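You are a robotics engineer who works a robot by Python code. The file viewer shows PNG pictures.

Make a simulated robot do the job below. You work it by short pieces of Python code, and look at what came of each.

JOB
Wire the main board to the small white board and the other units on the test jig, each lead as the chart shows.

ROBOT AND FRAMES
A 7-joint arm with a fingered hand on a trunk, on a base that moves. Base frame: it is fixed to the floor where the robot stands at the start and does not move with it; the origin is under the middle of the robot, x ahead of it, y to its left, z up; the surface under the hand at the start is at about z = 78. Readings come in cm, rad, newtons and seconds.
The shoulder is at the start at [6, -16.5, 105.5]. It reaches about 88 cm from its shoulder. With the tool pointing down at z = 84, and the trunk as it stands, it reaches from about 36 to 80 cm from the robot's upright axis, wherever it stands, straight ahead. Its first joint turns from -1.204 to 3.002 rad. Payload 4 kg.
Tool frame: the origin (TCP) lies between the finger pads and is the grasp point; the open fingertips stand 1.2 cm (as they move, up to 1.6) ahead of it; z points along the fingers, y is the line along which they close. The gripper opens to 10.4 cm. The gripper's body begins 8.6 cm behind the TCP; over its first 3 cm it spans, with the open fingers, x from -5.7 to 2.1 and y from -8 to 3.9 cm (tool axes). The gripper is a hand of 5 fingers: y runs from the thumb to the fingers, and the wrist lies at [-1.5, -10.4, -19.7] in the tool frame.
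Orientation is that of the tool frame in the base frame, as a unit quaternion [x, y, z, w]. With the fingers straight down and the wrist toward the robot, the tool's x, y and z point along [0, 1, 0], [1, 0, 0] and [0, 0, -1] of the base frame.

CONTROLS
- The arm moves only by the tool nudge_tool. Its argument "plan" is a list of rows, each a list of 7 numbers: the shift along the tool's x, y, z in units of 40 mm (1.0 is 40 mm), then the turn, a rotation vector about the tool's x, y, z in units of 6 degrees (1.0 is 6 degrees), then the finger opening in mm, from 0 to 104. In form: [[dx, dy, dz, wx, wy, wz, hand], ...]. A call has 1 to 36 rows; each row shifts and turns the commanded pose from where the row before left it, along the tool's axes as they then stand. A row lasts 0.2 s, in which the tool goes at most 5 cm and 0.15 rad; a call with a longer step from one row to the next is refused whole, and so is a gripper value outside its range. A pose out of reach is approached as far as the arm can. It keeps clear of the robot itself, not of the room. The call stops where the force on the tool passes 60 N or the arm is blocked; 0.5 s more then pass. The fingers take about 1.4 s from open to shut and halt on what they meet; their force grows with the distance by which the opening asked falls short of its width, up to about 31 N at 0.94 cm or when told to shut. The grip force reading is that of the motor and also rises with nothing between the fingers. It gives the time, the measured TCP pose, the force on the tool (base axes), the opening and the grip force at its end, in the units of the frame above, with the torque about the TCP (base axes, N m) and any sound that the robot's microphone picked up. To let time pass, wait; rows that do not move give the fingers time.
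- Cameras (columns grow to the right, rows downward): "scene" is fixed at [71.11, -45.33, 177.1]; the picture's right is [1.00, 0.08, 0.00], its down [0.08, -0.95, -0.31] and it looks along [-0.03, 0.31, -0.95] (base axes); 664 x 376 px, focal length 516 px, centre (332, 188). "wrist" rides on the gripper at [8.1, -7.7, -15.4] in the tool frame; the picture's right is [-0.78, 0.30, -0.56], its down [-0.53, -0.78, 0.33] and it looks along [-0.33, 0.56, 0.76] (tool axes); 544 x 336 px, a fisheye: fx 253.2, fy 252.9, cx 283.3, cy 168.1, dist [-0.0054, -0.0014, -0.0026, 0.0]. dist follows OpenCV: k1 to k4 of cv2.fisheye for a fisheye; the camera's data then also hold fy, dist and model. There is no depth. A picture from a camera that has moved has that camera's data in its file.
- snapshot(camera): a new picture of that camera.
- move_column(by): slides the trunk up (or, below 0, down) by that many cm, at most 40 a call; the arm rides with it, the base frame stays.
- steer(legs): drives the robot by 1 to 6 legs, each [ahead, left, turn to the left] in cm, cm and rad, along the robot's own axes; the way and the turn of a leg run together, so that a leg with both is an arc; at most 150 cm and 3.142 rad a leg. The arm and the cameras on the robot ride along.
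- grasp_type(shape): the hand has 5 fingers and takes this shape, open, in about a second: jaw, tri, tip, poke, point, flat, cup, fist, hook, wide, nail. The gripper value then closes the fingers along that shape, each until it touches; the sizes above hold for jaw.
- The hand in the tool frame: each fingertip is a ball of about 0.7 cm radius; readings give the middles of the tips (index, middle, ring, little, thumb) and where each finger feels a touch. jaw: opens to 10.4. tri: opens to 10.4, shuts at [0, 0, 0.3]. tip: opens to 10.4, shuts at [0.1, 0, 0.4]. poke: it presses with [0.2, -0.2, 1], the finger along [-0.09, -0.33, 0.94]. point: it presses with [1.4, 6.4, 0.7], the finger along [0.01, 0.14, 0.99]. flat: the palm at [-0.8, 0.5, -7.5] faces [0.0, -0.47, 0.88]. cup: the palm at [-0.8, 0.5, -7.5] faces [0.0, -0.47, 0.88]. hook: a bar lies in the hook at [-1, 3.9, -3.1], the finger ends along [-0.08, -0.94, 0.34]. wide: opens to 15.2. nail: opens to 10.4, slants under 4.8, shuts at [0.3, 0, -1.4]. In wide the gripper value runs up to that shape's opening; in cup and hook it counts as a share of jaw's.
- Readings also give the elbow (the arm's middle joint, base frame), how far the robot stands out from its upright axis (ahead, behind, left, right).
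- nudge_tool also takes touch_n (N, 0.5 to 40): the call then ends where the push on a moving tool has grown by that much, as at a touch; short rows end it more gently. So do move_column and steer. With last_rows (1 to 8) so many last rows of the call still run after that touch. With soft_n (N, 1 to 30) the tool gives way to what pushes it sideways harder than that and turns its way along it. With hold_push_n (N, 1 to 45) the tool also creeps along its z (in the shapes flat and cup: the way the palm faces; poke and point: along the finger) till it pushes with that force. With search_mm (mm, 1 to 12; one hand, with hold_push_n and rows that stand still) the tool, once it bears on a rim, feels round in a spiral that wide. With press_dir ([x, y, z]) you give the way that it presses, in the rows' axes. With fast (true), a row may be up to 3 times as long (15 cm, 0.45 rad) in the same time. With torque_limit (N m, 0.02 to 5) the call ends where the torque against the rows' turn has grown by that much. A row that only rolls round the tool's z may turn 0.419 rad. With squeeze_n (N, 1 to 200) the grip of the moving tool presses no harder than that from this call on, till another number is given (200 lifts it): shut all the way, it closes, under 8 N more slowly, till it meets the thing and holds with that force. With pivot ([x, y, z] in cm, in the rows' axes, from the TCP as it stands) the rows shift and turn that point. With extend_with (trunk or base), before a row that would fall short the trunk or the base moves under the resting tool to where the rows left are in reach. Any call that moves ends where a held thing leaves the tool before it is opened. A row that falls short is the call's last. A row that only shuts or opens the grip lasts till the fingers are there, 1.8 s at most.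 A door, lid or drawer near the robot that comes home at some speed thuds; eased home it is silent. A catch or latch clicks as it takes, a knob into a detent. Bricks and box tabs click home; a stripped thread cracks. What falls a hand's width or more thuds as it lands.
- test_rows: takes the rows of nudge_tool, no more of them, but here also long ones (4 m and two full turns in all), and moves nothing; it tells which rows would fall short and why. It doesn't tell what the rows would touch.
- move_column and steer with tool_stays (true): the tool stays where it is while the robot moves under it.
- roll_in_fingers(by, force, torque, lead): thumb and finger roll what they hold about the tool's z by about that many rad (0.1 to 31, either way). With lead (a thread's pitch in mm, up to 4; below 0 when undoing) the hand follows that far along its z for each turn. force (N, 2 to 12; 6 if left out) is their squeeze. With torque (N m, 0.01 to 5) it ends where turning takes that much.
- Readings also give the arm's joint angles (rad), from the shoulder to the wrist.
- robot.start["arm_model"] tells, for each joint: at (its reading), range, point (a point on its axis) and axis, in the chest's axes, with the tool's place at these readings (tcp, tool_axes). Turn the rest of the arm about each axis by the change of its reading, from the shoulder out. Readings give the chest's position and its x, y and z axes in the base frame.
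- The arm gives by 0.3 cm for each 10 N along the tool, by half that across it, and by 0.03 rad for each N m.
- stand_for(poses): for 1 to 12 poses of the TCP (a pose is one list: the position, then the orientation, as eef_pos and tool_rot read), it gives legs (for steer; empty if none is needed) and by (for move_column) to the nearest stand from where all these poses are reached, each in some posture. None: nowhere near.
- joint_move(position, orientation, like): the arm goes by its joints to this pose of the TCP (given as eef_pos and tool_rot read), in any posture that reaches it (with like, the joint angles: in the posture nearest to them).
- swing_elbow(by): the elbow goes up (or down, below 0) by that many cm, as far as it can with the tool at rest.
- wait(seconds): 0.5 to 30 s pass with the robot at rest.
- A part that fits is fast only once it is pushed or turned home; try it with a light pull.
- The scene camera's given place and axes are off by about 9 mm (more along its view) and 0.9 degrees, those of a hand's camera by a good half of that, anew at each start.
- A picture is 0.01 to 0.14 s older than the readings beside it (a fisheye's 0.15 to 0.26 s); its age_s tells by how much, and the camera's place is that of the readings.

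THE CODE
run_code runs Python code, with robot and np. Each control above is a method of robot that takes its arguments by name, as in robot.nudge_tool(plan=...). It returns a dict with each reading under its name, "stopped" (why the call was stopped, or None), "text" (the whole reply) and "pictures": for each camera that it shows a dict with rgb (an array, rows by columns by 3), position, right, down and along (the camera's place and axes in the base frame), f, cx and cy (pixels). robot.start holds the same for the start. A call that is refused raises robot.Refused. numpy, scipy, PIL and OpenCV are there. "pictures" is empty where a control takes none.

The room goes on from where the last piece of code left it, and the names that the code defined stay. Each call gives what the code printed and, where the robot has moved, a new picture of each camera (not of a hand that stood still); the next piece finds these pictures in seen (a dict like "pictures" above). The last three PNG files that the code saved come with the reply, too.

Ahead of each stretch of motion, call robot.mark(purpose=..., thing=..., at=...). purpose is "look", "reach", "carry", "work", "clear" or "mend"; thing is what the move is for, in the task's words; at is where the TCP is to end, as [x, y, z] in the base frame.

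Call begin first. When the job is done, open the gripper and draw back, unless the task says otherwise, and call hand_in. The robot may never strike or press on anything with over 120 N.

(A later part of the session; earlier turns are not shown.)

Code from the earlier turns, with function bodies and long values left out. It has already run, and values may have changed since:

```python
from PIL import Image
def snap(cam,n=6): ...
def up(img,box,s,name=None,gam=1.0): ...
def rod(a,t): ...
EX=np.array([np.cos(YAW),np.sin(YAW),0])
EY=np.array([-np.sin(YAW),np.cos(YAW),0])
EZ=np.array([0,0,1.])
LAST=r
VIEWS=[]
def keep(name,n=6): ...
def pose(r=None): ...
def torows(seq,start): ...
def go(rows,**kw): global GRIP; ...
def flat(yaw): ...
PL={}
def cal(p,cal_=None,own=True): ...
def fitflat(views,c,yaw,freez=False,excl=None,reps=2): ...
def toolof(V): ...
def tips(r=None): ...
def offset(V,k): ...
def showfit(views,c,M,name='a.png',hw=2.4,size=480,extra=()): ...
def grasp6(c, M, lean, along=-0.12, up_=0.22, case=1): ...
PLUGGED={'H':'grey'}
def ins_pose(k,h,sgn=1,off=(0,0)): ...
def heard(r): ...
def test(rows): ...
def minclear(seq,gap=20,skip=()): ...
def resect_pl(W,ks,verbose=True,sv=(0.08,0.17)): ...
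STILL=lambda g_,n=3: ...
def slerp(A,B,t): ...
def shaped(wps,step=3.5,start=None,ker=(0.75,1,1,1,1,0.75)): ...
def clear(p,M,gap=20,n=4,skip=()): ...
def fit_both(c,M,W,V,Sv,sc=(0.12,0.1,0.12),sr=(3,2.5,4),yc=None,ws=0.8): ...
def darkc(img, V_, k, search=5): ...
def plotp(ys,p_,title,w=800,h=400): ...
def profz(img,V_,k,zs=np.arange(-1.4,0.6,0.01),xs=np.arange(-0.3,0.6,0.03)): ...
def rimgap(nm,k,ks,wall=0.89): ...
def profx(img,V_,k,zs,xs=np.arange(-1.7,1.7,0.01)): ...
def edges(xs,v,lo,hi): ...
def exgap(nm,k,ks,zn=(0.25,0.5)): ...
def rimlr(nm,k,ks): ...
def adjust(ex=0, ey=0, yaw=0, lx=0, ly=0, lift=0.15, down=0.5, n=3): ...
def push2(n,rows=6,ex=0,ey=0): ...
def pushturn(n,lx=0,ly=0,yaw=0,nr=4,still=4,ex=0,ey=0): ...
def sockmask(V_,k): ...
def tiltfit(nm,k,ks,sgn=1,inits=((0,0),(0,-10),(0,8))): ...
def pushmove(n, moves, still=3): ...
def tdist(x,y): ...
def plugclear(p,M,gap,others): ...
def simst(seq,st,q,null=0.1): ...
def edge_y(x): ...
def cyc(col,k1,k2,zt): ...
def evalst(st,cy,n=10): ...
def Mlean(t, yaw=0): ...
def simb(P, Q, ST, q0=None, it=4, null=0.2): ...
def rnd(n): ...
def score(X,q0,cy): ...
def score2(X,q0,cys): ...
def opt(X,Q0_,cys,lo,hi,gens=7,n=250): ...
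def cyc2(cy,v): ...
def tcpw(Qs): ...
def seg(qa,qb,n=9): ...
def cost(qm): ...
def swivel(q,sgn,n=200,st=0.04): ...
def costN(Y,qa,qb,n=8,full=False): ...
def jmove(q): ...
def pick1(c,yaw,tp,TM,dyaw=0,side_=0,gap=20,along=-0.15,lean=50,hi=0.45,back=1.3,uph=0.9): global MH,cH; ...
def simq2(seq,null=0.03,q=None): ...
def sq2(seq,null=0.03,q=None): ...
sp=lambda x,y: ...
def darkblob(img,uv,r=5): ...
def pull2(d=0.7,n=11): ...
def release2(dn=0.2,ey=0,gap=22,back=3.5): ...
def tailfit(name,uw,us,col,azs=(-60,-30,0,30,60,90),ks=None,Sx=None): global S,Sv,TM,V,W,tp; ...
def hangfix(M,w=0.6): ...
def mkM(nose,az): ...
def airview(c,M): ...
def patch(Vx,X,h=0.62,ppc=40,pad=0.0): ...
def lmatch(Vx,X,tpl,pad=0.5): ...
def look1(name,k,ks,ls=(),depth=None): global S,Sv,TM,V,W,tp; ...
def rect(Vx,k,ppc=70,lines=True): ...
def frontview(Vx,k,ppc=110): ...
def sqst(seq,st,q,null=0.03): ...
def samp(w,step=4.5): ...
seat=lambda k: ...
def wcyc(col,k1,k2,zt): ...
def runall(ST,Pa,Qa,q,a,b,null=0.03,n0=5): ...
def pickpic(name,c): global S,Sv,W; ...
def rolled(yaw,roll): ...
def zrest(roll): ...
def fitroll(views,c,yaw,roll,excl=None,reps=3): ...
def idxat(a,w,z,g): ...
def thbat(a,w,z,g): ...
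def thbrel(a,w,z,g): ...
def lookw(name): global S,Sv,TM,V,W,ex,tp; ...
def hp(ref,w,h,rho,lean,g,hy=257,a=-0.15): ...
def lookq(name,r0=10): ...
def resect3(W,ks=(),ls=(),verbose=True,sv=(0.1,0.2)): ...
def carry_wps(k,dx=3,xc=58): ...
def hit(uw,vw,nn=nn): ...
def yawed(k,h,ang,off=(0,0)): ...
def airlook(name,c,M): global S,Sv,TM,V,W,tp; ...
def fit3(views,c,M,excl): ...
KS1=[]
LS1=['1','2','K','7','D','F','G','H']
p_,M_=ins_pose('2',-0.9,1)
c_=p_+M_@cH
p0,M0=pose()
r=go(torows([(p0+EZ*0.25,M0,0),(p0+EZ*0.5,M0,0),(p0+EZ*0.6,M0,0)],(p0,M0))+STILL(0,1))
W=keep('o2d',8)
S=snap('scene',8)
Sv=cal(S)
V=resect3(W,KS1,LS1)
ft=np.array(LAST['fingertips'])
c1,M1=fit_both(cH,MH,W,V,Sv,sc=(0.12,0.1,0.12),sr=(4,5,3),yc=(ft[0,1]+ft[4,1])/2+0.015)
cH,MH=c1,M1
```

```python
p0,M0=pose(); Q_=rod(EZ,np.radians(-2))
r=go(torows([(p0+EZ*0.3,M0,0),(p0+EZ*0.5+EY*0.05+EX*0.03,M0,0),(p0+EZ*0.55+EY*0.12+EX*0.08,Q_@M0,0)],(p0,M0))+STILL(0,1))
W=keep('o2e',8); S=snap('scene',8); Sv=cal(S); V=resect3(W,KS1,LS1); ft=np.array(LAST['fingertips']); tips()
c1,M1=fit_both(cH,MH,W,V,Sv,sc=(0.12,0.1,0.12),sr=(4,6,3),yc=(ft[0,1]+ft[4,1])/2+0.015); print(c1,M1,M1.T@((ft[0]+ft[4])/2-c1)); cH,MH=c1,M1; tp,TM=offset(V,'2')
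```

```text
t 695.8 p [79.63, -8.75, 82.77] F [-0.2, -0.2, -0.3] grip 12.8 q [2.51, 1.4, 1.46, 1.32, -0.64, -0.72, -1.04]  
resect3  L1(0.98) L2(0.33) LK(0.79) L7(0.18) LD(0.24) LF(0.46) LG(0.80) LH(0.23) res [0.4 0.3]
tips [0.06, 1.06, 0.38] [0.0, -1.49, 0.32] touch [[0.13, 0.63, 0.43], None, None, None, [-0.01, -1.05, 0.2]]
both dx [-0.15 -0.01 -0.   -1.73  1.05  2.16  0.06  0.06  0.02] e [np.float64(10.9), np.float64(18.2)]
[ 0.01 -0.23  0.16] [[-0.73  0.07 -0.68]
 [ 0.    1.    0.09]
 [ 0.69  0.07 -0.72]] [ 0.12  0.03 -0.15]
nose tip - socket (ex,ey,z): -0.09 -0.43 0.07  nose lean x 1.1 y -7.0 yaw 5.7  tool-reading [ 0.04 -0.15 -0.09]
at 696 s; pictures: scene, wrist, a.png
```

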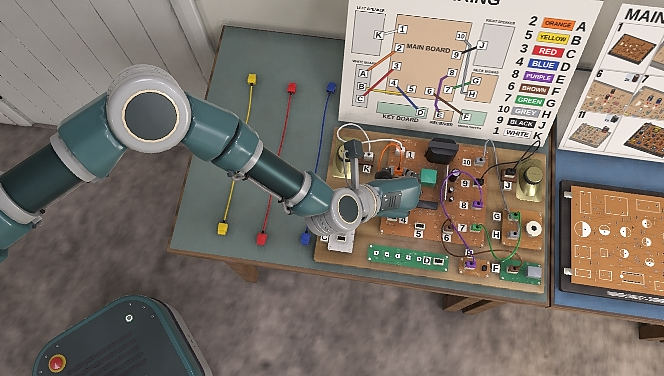

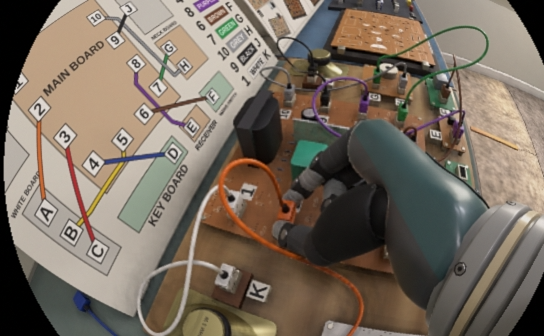

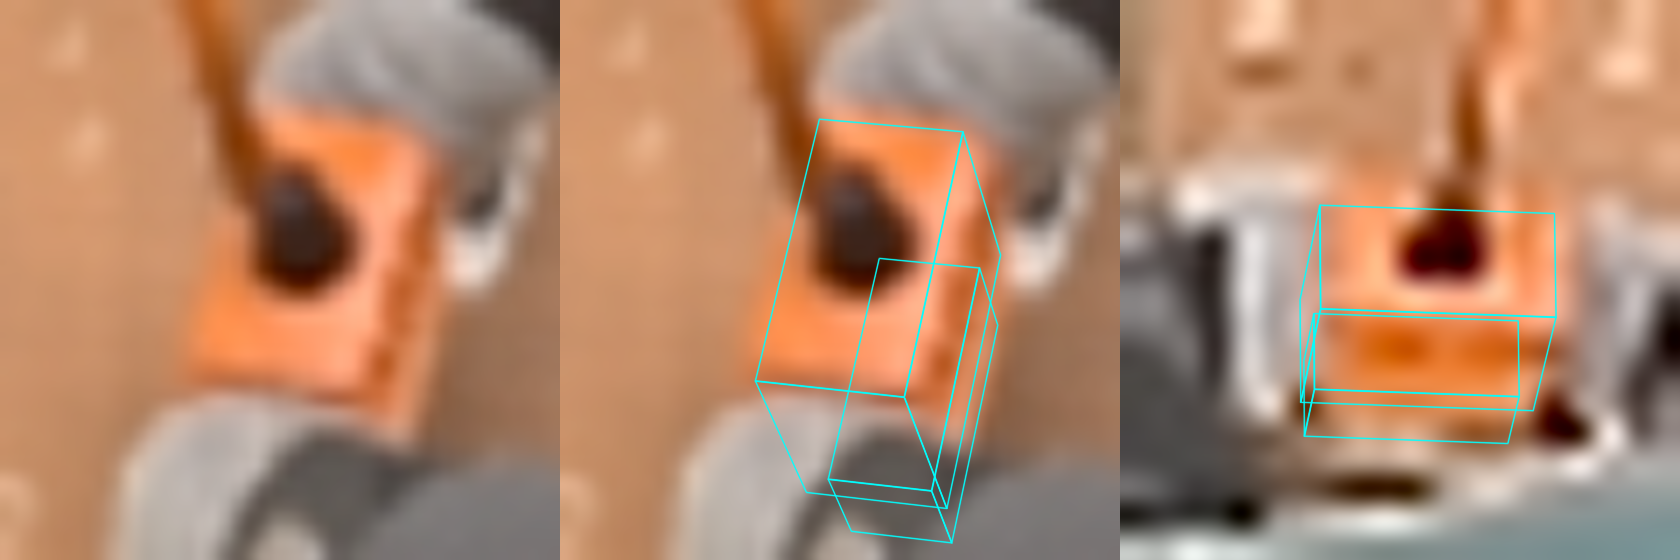

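```python
look1('o2f','2',KS1,LS1,depth=-0.1)
print(pose()[0],np.degrees(np.arctan2(pose()[1][1,1],pose()[1][0,1]))+3.3,np.degrees(np.arctan2(TM[1,1],TM[0,1]))+3.3)
for nm in('o2a','o2b','o2c','o2d','o2e'):
    w_=[w for w in VIEWS if w['name']==nm][-1]; Vx=resect3(w_,[],LS1,verbose=False); t_,T_=toolof(Vx); print(nm,w_['tcp'],t_,round(np.degrees(np.arctan2(T_[1,1],T_[0,1]))+3.3,1),round(np.degrees(np.arcsin(-T_[2,2])),1))
```

```text
nose tip - socket (ex,ey,z): -0.09 -0.43 0.07  nose lean x 1.1 y -7.0 yaw 5.7  tool-reading [ 0.04 -0.15 -0.09]
tips [0.06, 1.06, 0.38] [0.0, -1.49, 0.32] touch [[0.13, 0.63, 0.43], None, None, None, [-0.01, -1.05, 0.2]]
[79.63 -8.75 82.77] -0.8989605911766407 0.448822022852859
o2a [79.53 -8.77 83.71] [79.65 -8.62 83.79] 2.7 49.8
o2b [79.55 -8.87 82.56] [79.62 -8.77 82.59] 1.2 49.4
o2c [79.69 -8.62 82.34] [79.68 -8.64 82.32] 1.3 49.3
o2d [79.67 -8.77 82.44] [79.68 -8.74 82.44] 1.3 49.3
o2e [79.63 -8.75 82.77] [79.67 -8.9  82.68] 0.4 50.4
at 696 s; pictures: a.png
```

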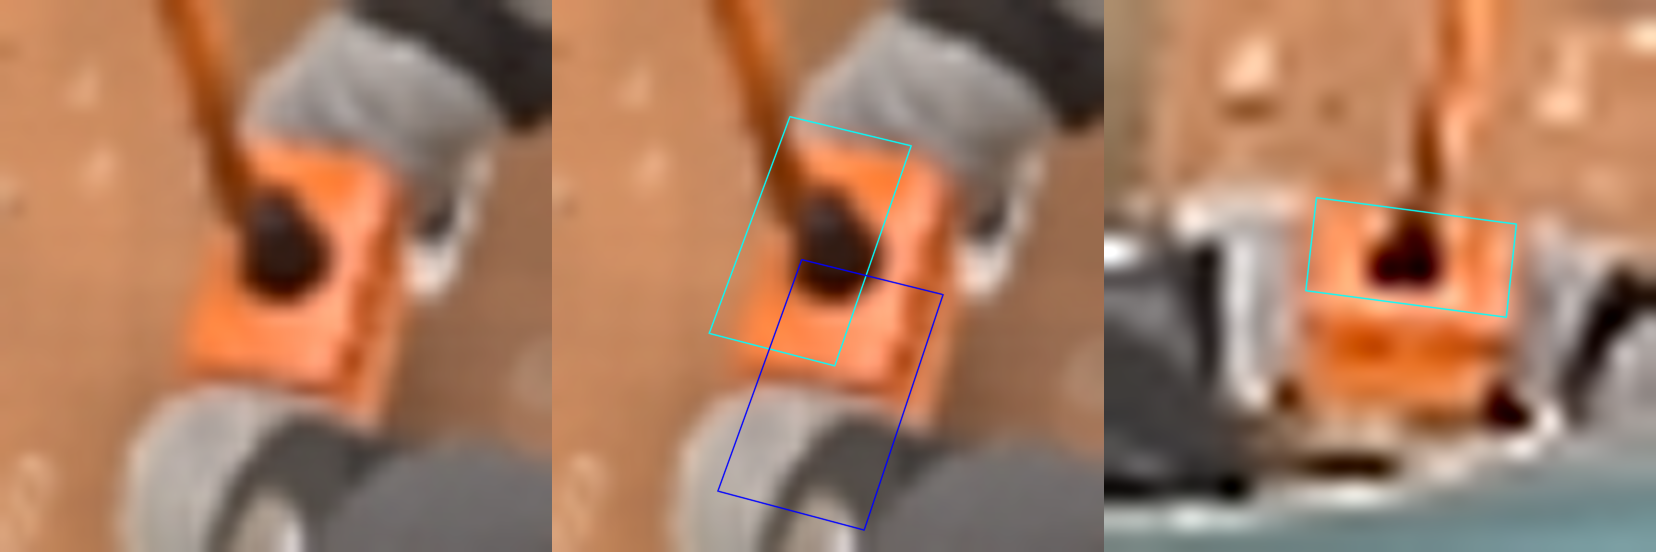

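```python
r=adjust(ex=0.06,ey=0.3,ly=5.5,yaw=-4,lift=0.08,down=0.7,n=3); print(heard(r))
look1('o2g','2',KS1,LS1)
```

```text
t 698.3 p [79.84, -8.68, 82.42] F [-0.5, -0.4, 0.7] grip 13.0 q [2.52, 1.41, 1.49, 1.34, -0.5, -0.74, -1.09]  STOP stopped in row 10: the force on the tool changed by as much 
nose moved ex 0.21 ey 0.24 z -0.35
[]
nose tip - socket (ex,ey,z): 0.03 0.03 -0.16  nose lean x 0.6 y -0.7 yaw 0.2  tool-reading [-0.04  0.04  0.03]
tips [0.06, 1.06, 0.38] [-0.14, -1.5, 0.27] touch [[0.1, 0.61, 0.36], None, None, None, [0.0, -0.98, 0.33]]
at 698 s; pictures: scene, wrist, a.png
```

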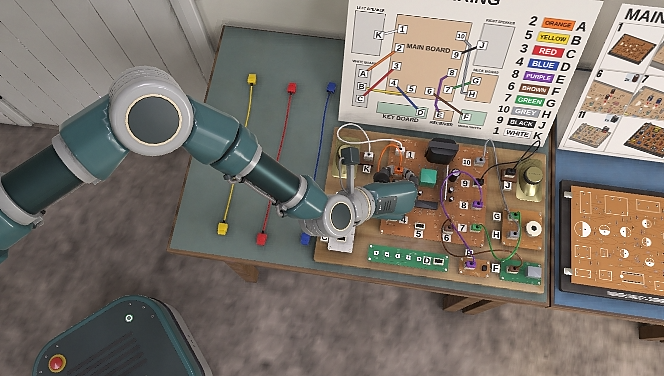

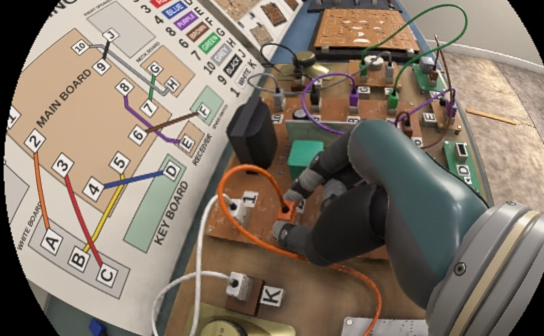

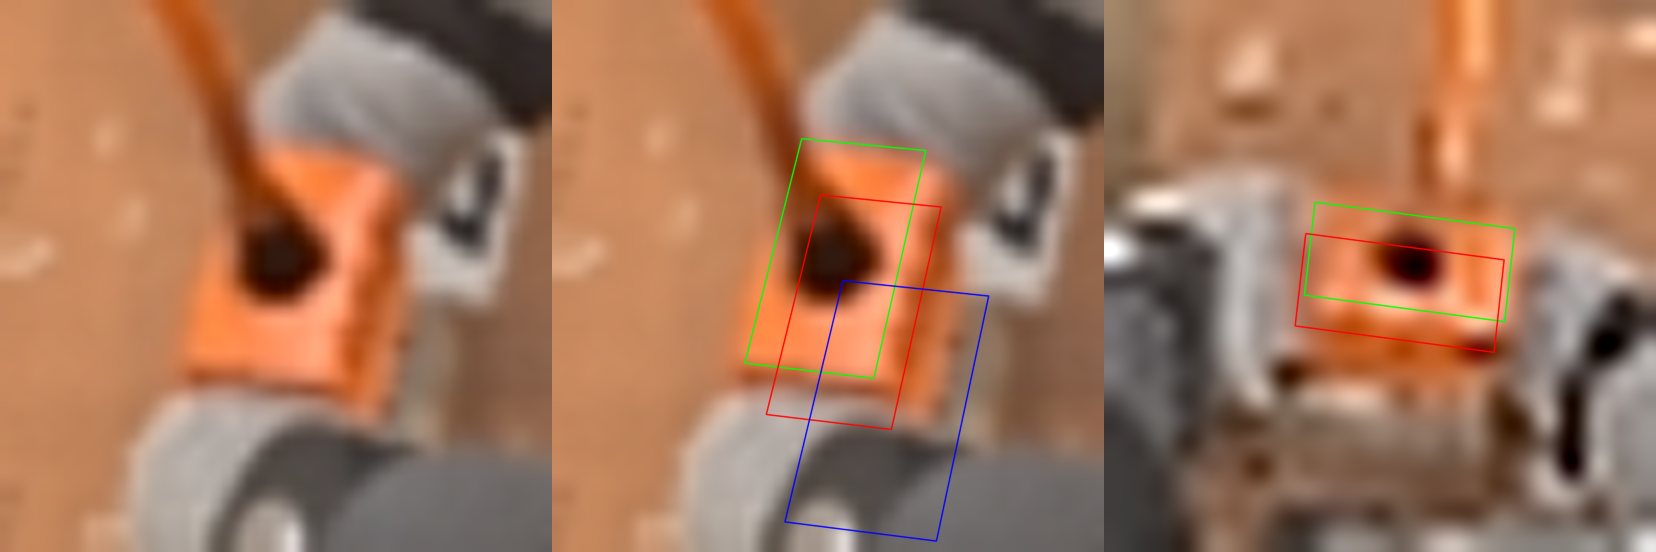

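```python
robot.mark(purpose='work',thing='orange plug into socket 2',at=[79.7,-8.7,81.6])
zr=pose()[0][2]+0.16
r=pushmove(7,[(0,0,0)],4); print(heard(r))
look1('o2h','2',KS1,LS1)
```

```text
t 699.5 p [79.81, -8.61, 82.48] F [-1.2, -0.8, 7.5] grip 12.9 q [2.52, 1.42, 1.49, 1.33, -0.49, -0.74, -1.1]  
push 7: depth -0.10 moved ex -0.03 ey 0.07 dz 0.06
[]
nose tip - socket (ex,ey,z): 0.02 0.04 -0.20  nose lean x 0.7 y -0.6 yaw 0.3  tool-reading [-0.02 -0.01 -0.07]
tips [0.06, 1.06, 0.38] [0.0, -1.5, 0.25] touch [[0.11, 0.56, 0.42], None, None, None, [0.02, -1.01, 0.29]]
at 699 s; pictures: scene, wrist, a.png
```

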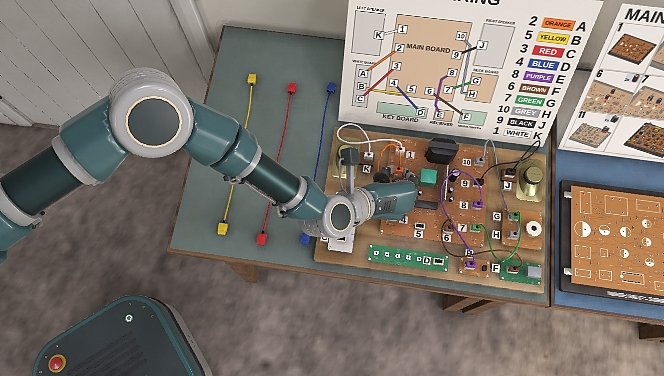

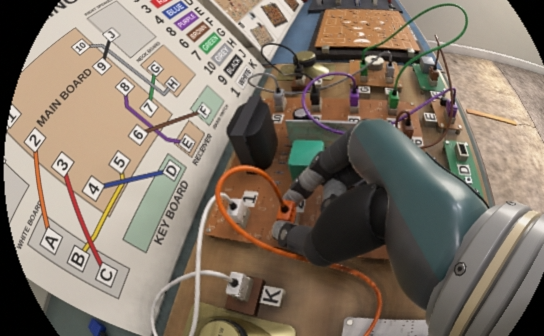

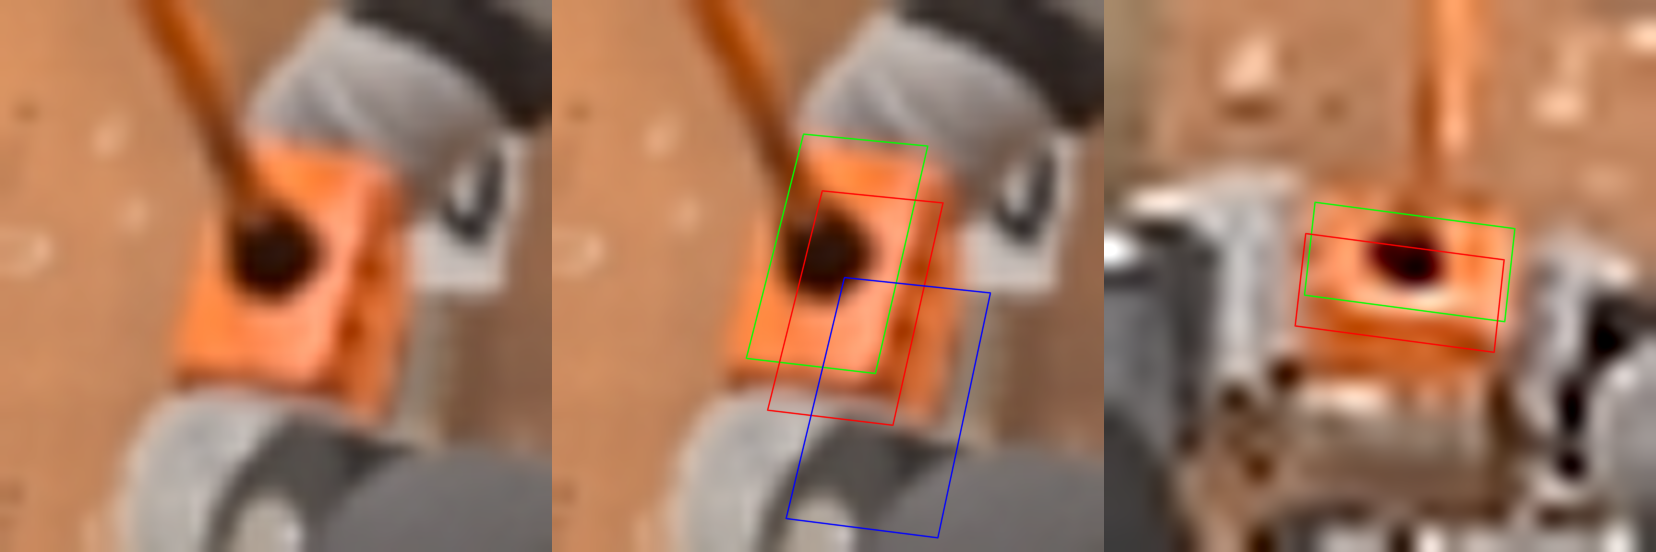

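```python
r=pushmove(9,[(-0.02,-0.05,0),(-0.04,-0.1,0),(-0.05,-0.15,0)],3); print(heard(r))
look1('o2i','2',KS1,LS1)
```

```text
t 700.9 p [79.85, -8.78, 82.24] F [1.4, 0.0, 7.6] grip 13.4 q [2.52, 1.42, 1.49, 1.33, -0.49, -0.75, -1.11]  
push 9: depth -0.34 moved ex 0.05 ey -0.17 dz -0.24
[]
nose tip - socket (ex,ey,z): -0.00 -0.07 -0.35  nose lean x 0.8 y -0.4 yaw 0.4  tool-reading [-0.09  0.04  0.02]
tips [0.06, 1.06, 0.38] [0.0, -1.5, 0.25] touch [[0.16, 0.54, 0.34], None, None, None, [0.1, -1.03, 0.31]]
at 701 s; pictures: scene, wrist, a.png
```

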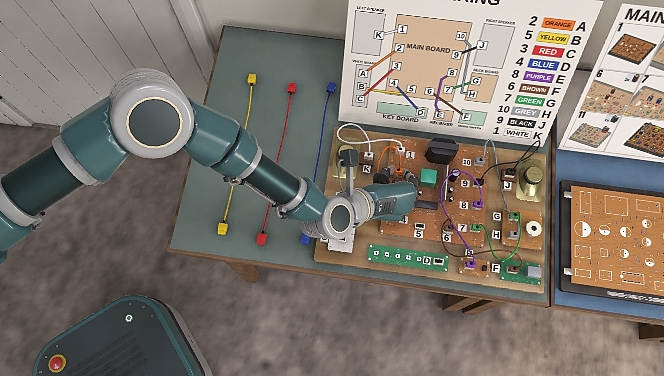

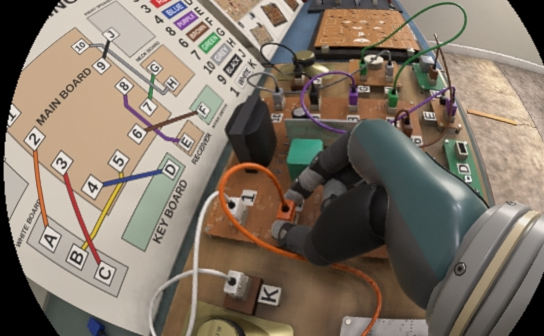

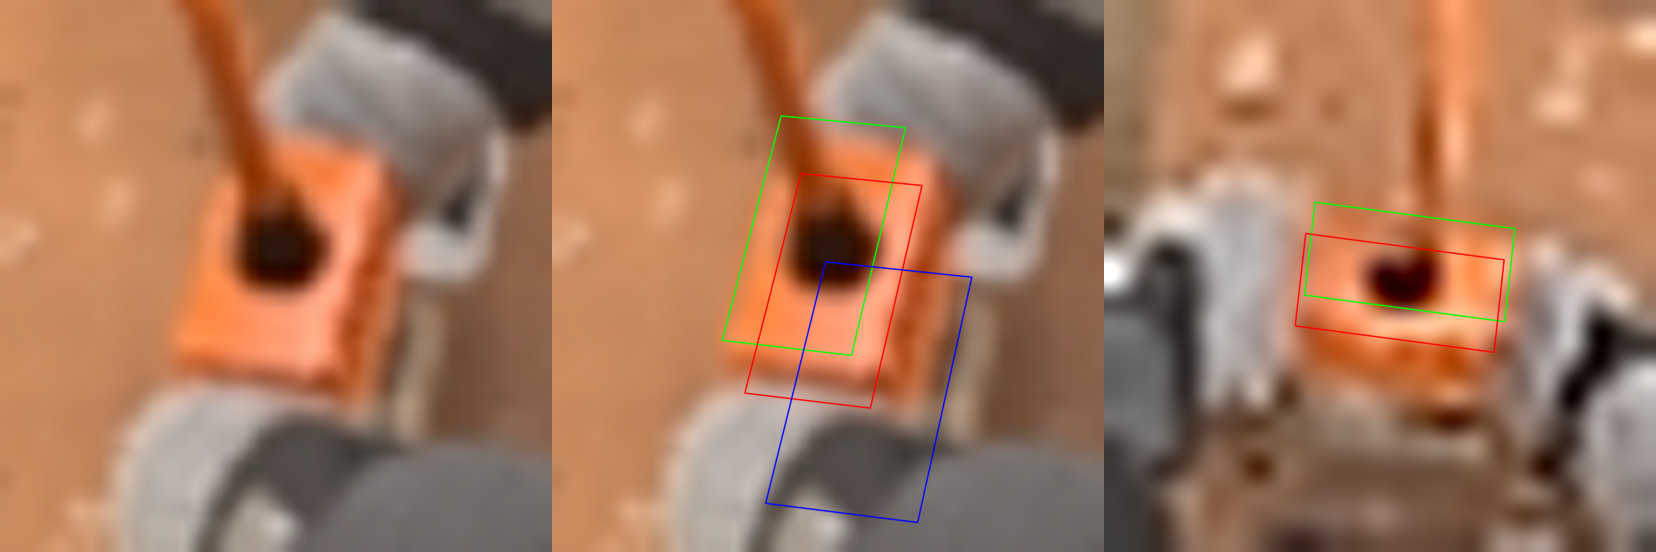

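```python
r=pushmove(12.5,[(0.02,0,0),(0.03,0,0)],4); print(heard(r))
look1('o2j','2',KS1,LS1)
```

```text
t 702.2 p [79.67, -8.88, 81.95] F [0.2, -0.3, 10.2] grip 13.4 q [2.52, 1.43, 1.5, 1.32, -0.48, -0.75, -1.11]  
push 12.5: depth -0.63 moved ex -0.17 ey -0.11 dz -0.29
[]
nose tip - socket (ex,ey,z): -0.00 -0.03 -0.61  nose lean x 0.9 y -0.2 yaw 0.5  tool-reading [0.09 0.18 0.05]
tips [0.06, 1.06, 0.38] [0.1, -1.48, 0.32] touch [[0.02, 0.58, 0.34], None, None, None, [0.11, -1.0, 0.31]]
at 702 s; pictures: scene, wrist, a.png
```

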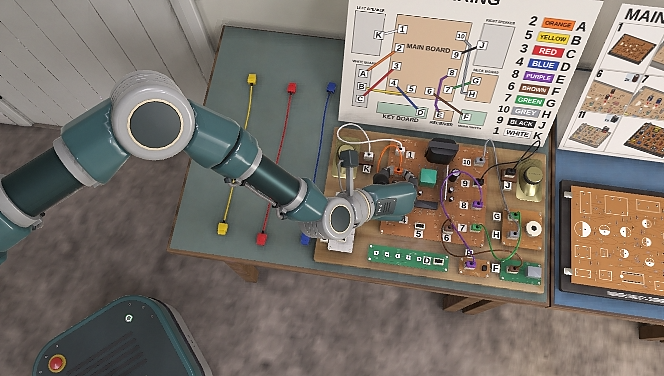

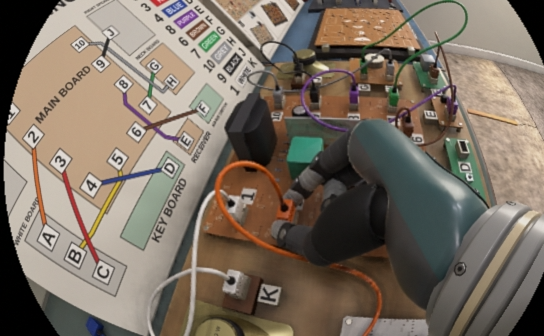

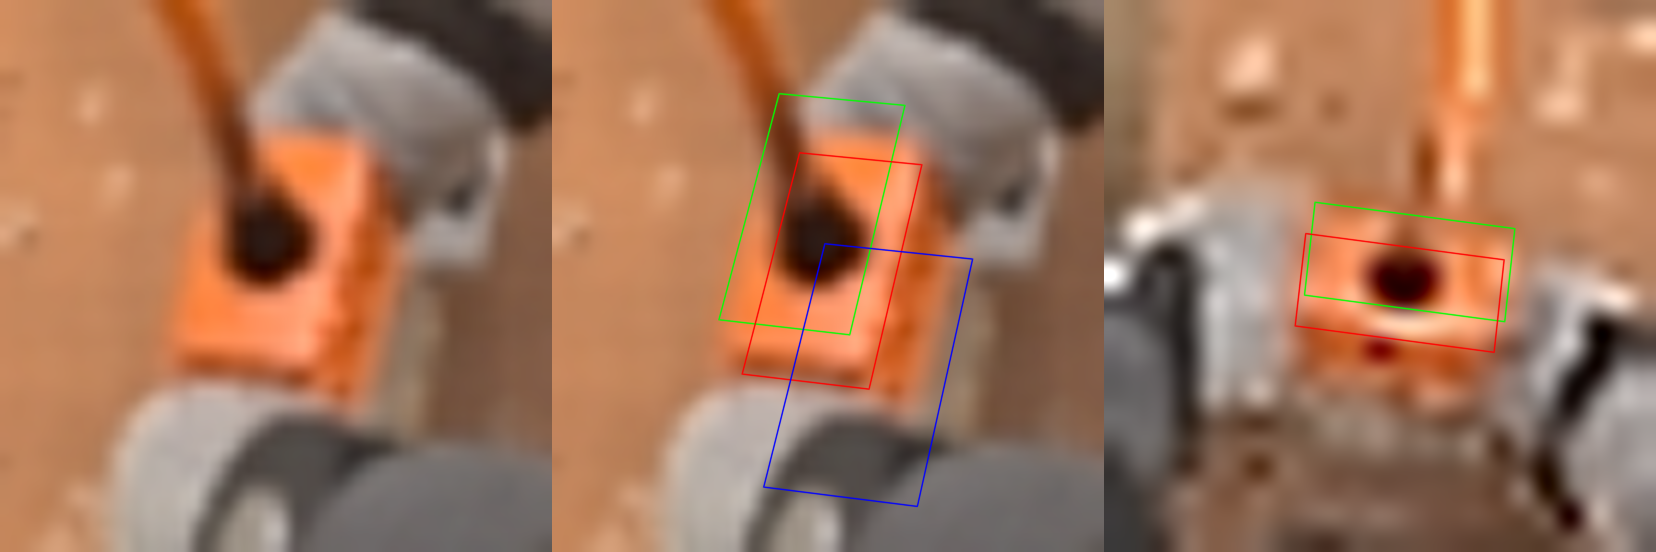

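```python
r=pushmove(13.5,[(0,-0.03,0),(0,-0.06,0)],4); print(heard(r))
look1('o2k','2',KS1,LS1,depth=0.9)
```

```text
t 703.8 p [79.86, -8.69, 81.7] F [0.6, -0.5, 12.4] grip 12.8 q [2.52, 1.44, 1.5, 1.31, -0.48, -0.74, -1.12] ['heard: snap'] 
push 13.5: depth -0.88 moved ex 0.18 ey 0.20 dz -0.25
['heard: snap']
nose tip - socket (ex,ey,z): 0.00 -0.07 -0.96  nose lean x 0.9 y -0.4 yaw 0.5  tool-reading [-0.1  -0.04 -0.05]
tips [0.06, 1.06, 0.38] [0.1, -1.48, 0.32] touch [[0.09, 0.61, 0.27], None, None, None, [0.15, -1.07, 0.29]]
at 704 s; pictures: scene, wrist, a.png
```

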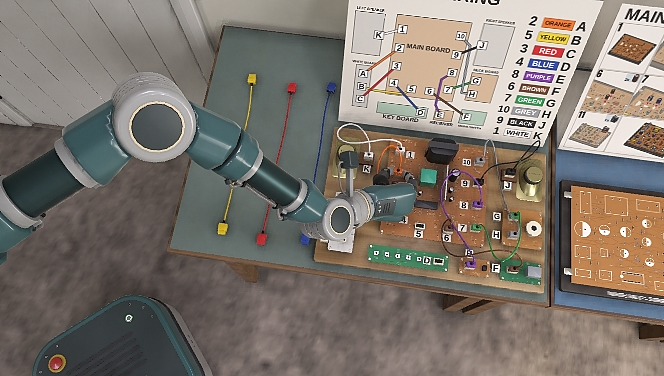

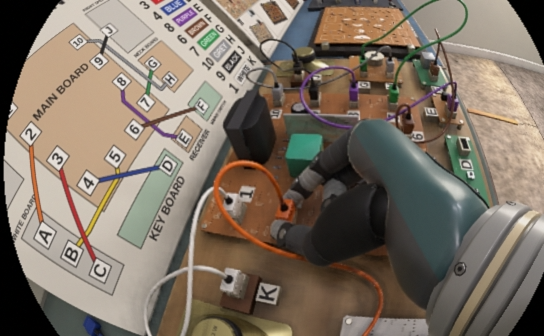

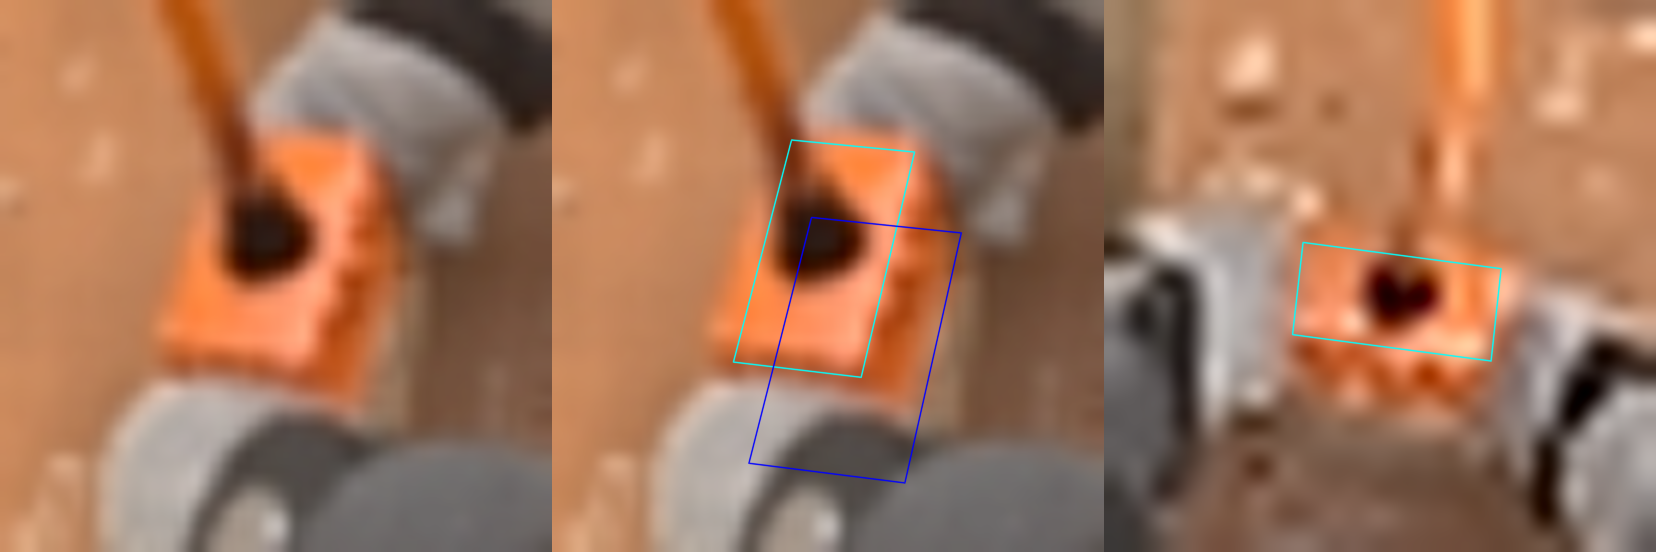

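```python
r=pushmove(14,[(0,-0.02,0)],2); print(heard(r)); tips()
r=pull2(1.0,17); tips()
look1('o2l','2',KS1,LS1,depth=0.9)
```

```text
t 704.5 p [79.85, -8.72, 81.65] F [-0.2, 0.6, 13.1] grip 13.5 q [2.52, 1.44, 1.51, 1.31, -0.47, -0.75, -1.13]  
push 14: depth -0.93 moved ex -0.01 ey -0.03 dz -0.05
[]
tips [0.08, 0.98, 0.3] [0.19, -1.48, 0.31] touch [[0.04, 0.61, 0.45], None, None, None, [0.17, -1.03, 0.26]]
t 706.5 p [79.75, -8.67, 81.73] F [0.8, 1.1, -0.3] grip 13.2 q [2.52, 1.42, 1.5, 1.33, -0.49, -0.75, -1.1]  
rose 0.08 ['mean force: [1.81, 1.45, 0.05]']
tips [0.05, 0.96, 0.37] [0.06, -1.42, 0.27] touch [[0.08, 0.59, 0.36], None, None, None, [-0.01, -1.04, 0.3]]
nose tip - socket (ex,ey,z): -0.06 -0.09 -0.89  nose lean x 0.5 y -0.9 yaw 0.6  tool-reading [-0.04 -0.07 -0.01]
tips [0.05, 0.96, 0.37] [0.06, -1.42, 0.27] touch [[0.08, 0.59, 0.36], None, None, None, [-0.01, -1.04, 0.3]]
at 707 s; pictures: scene, wrist, a.png
```

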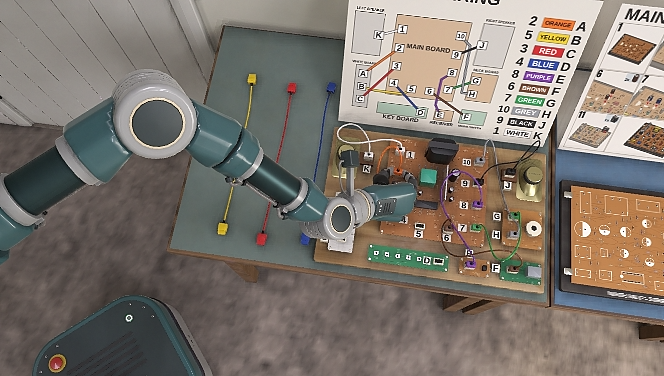

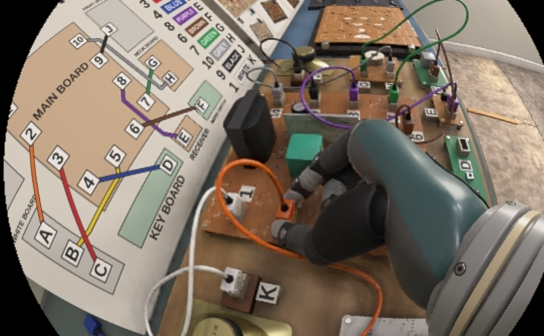

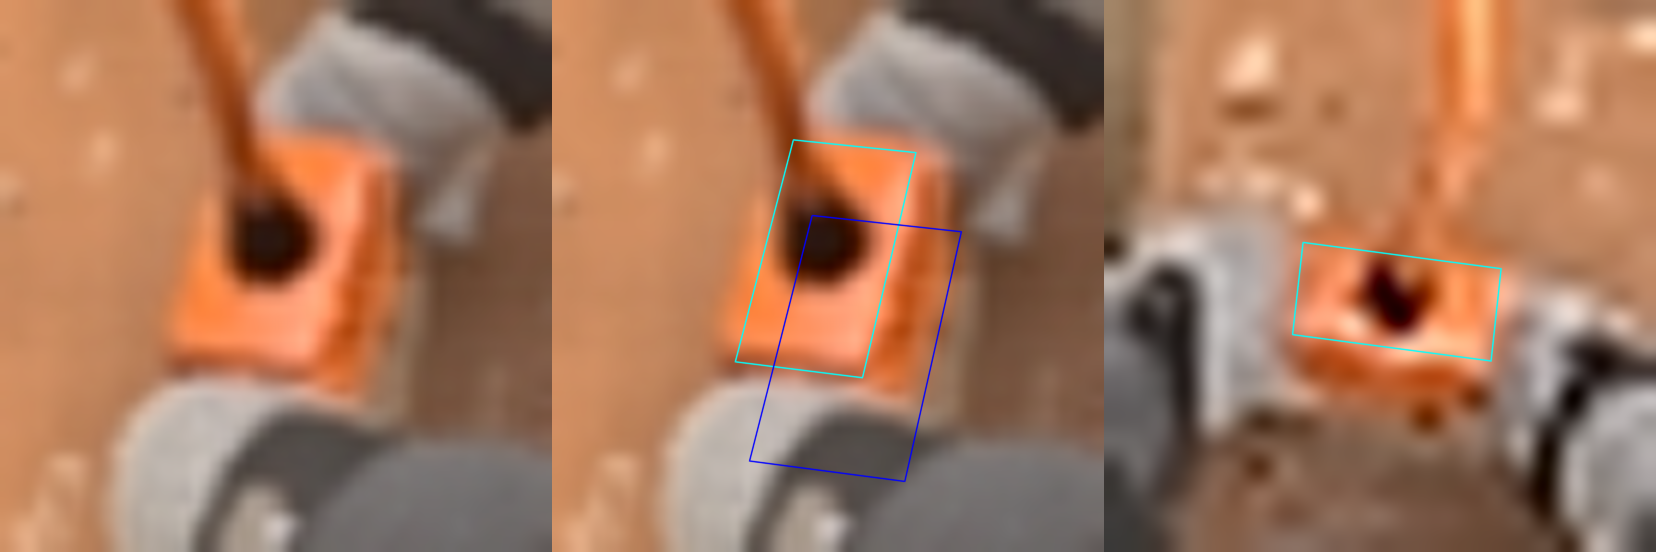

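```python
r=pull2(0.4,4); tips()
look1('o2m','2',KS1,LS1,depth=0.9)
PLUGGED['2']='orange'
c,yaw,e=fitflat([Sv],PL['yellow_n']['c'],PL['yellow_n']['yaw'],reps=3); print(c,np.degrees(yaw),e)
```

```text
t 708.0 p [79.68, -8.8, 81.74] F [-0.8, 2.0, -1.8] grip 13.0 q [2.52, 1.42, 1.5, 1.33, -0.5, -0.75, -1.1]  STOP stopped in row 5: the force on the tool changed by as much a
rose 0.01 []
tips [0.05, 0.96, 0.37] [0.0, -1.47, 0.31] touch [[0.08, 0.61, 0.42], None, None, None, [-0.03, -1.01, 0.4]]
nose tip - socket (ex,ey,z): -0.05 -0.09 -0.85  nose lean x 0.5 y -0.7 yaw 0.6  tool-reading [0.04 0.06 0.02]
tips [0.05, 0.96, 0.37] [0.0, -1.47, 0.31] touch [[0.08, 0.61, 0.42], None, None, None, [-0.03, -1.01, 0.4]]
[ 46.64 -21.6   78.57] -93.88197472862883 14.599084037656745
at 708 s; pictures: scene, wrist, a.png
```

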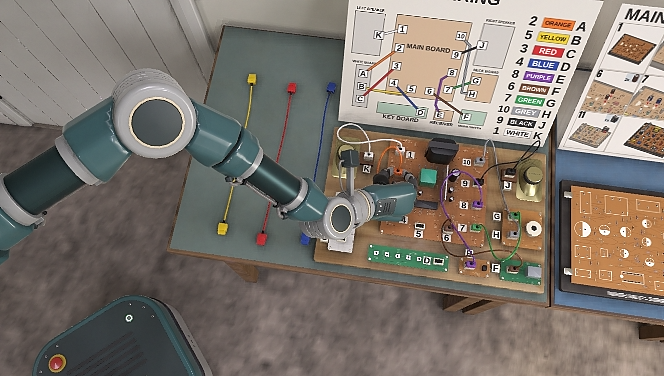

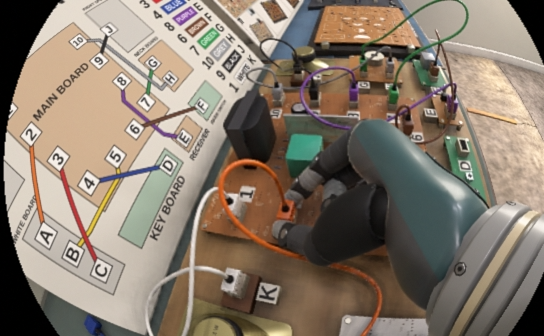

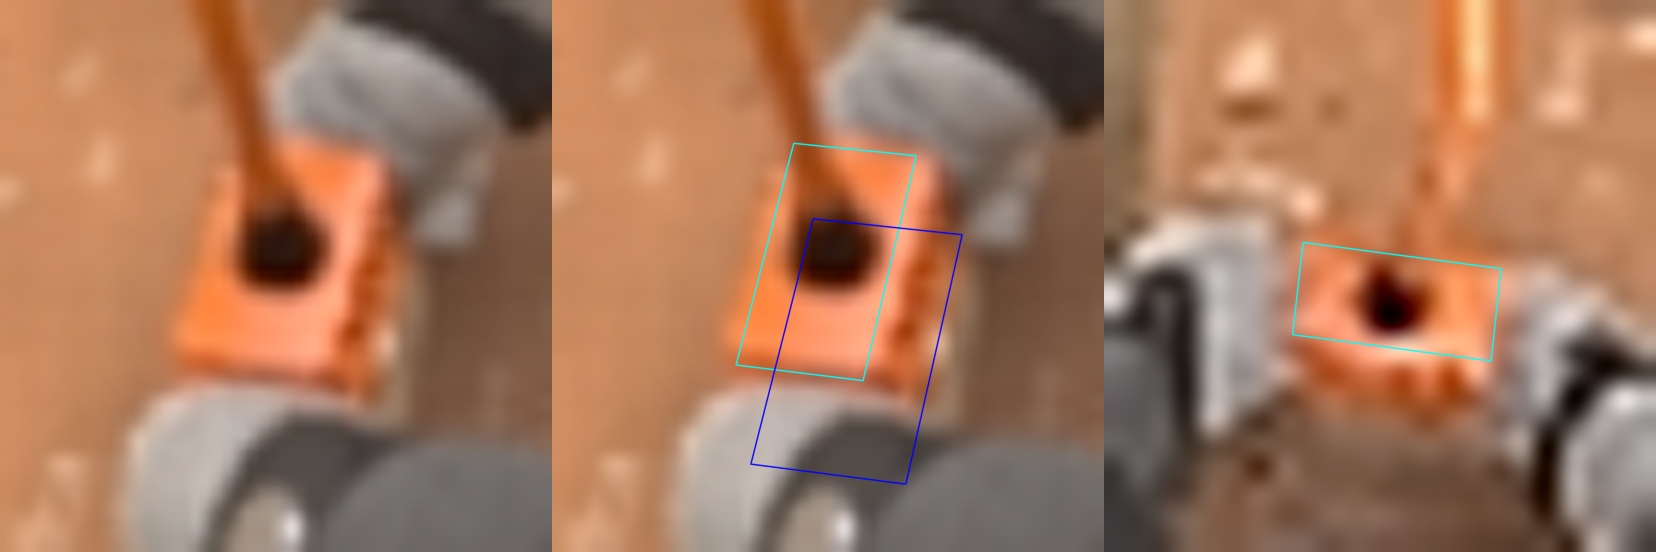

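```python
c=PL['yellow_n']['c']; yaw=np.radians(-93); PL['yellow_n']['yaw']=yaw
ph,Mh=grasp6(c,flat(yaw),50,-3.2,4.5,1)
rows0,st,wb=release2(0.08,0.04,21,3.0)
wps=wb+[((76,-19,91),Mlean(0.92),21),((63,-23,93),Mlean(0.6),21),((52,-19,88.5),Mlean(0.15),21),(ph,Mh,21)]
rows1,seq=shaped(wps,step=4.0,start=st)
print(len(rows1),minclear(seq[2:],21,skip=('P2','b2','S2'))); _=sq2(seq)
if test(rows0+rows1):
    robot.mark(purpose='clear',thing='orange plug in socket 2',at=[79,-12,85])
    r=go(rows0)
    robot.mark(purpose='reach',thing='yellow lead, near plug',at=[float(v) for v in ph])
    r=go(shaped(wps,step=4.0)[0])
    W=keep('y0',8); S=snap('scene',8); Sv=cal(S); V=resect_pl(W,['yellow_n','red_n','blue_n']); tp,TM=toolof(V); print(tp-pose()[0])
    showfit([V,Sv],c,flat(yaw),size=600)
    Image.fromarray(up(S['rgb'],(310,115,560,290),6,None,0.9)).save('b.png')
```

```text
20 (2.29, 'S4', 'litK', 0)
n 20 min 0.40 at 11 [ 2.1   0.67  1.61  2.11 -1.44 -0.4  -0.73] end 0.60 [ 1.27  0.2   1.91  1.83 -2.25 -0.97  0.32] err 0.00 min|q6| 0.36 elbow z 104
t 709.1 p [79.73, -8.8, 81.77] F [-0.2, 0.0, -1.2] grip 0.0 q [2.52, 1.42, 1.5, 1.33, -0.5, -0.75, -1.1]  
t 714.2 p [46.88, -18.05, 83.31] F [-0.7, -0.4, -0.7] grip 0.1 q [1.32, 0.23, 1.96, 1.83, -2.32, -0.91, 0.36]  
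resect  yellow_n(-0.0,-1.6|13) red_n(-0.6,-1.7|12) blue_n(-0.3,-2.2|12) 
  x [ 0.01  0.06  0.03 -0.28  0.05  0.06] res [0.3 0.3 0.5]
[-0.11 -0.09  0.04]
at 714 s; pictures: scene, wrist, a.png, b.png
```

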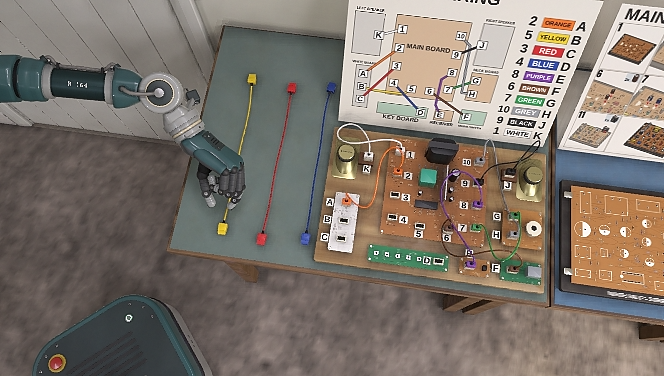

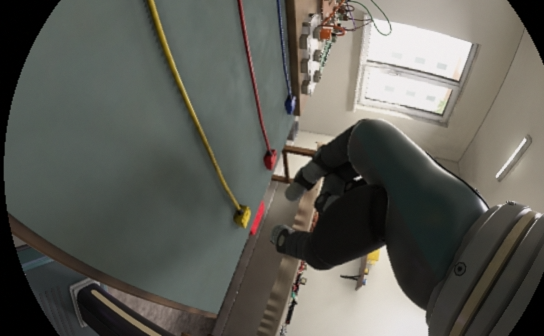

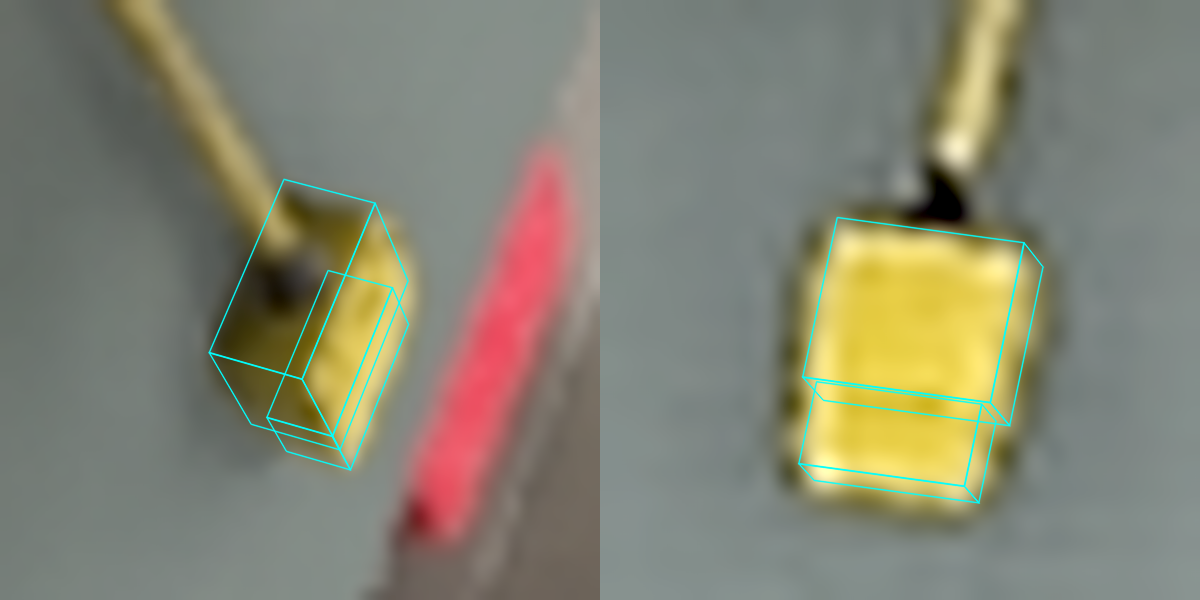

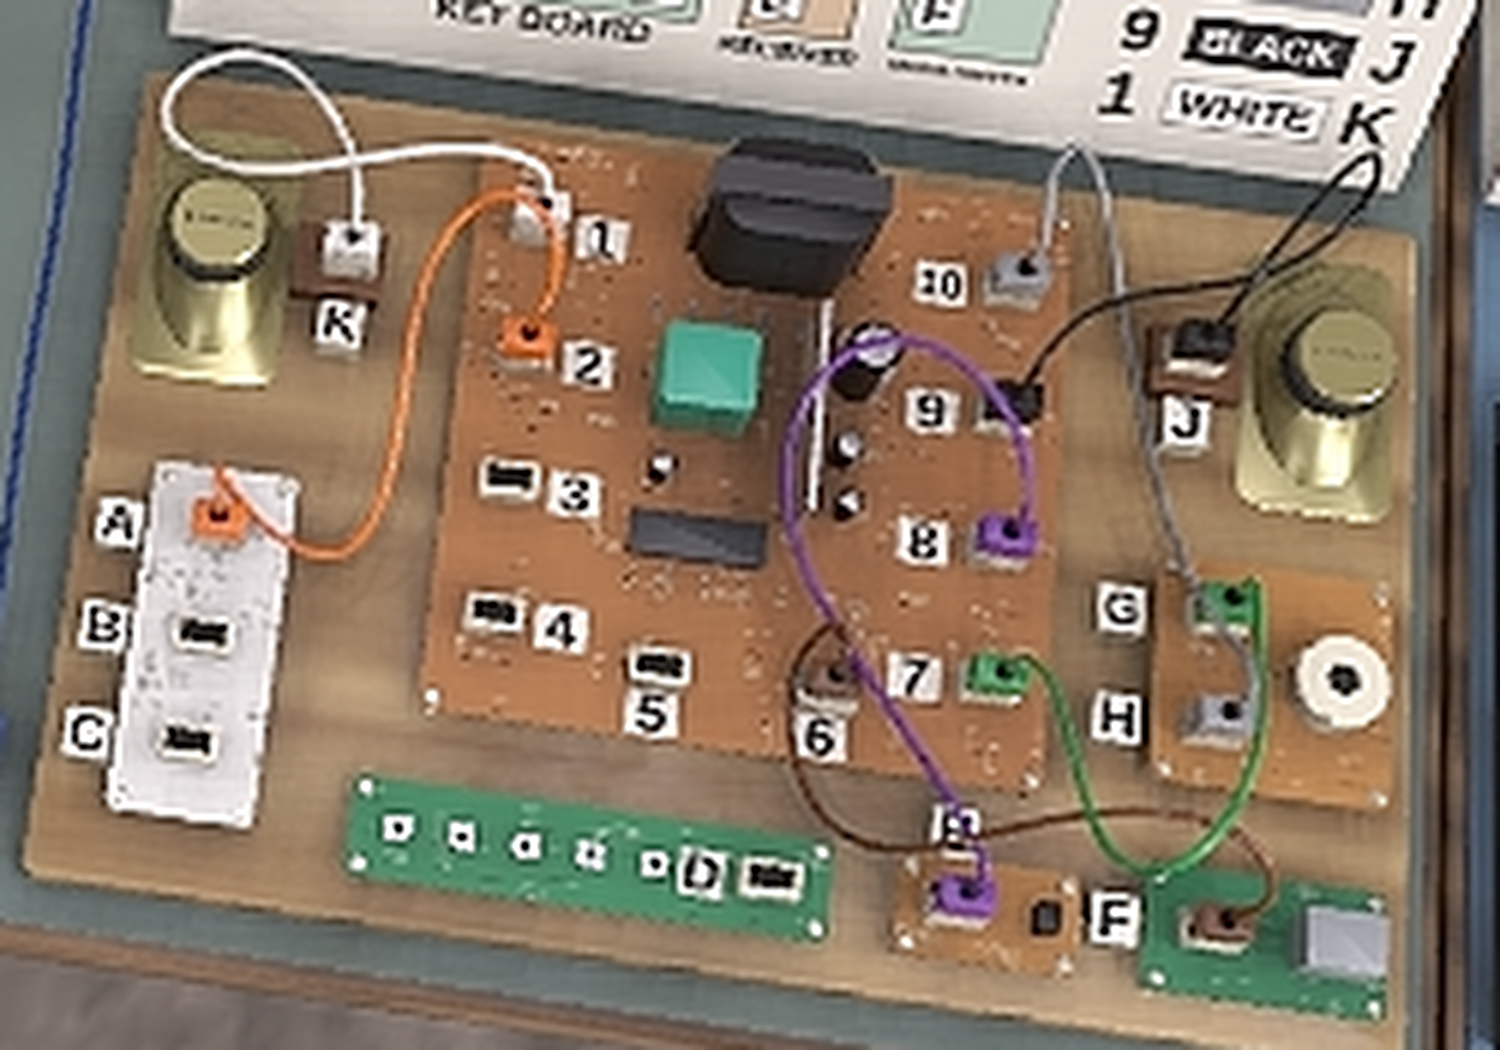

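```python
loc=pick1(c,yaw,tp,TM,gap=21,along=-0.2); LASTM=flat(yaw); pickpic('y1',c); tips()
```

```text
t 715.4 p [46.76, -19.74, 80.18] F [-0.6, -0.3, 0.6] grip 0.1 q [1.28, 0.23, 2.04, 1.84, -2.28, -0.85, 0.39]  
t 717.6 p [46.88, -21.19, 78.92] F [0.7, 0.2, 1.8] grip 12.2 q [1.26, 0.23, 2.07, 1.85, -2.25, -0.82, 0.38]  STOP stopped in row 8: the force on the tool changed by as much a
tips mid in plug frame [-0.03  0.07  0.11] touch [[0.05, 1.02, 0.36], None, None, None, [0.03, -0.75, 0.19]]
tips [0.13, 1.39, 0.36] [0.04, -1.21, 0.1] touch [[0.05, 1.02, 0.36], None, None, None, [0.03, -0.75, 0.19]]
at 718 s; pictures: scene, wrist, a.png
```

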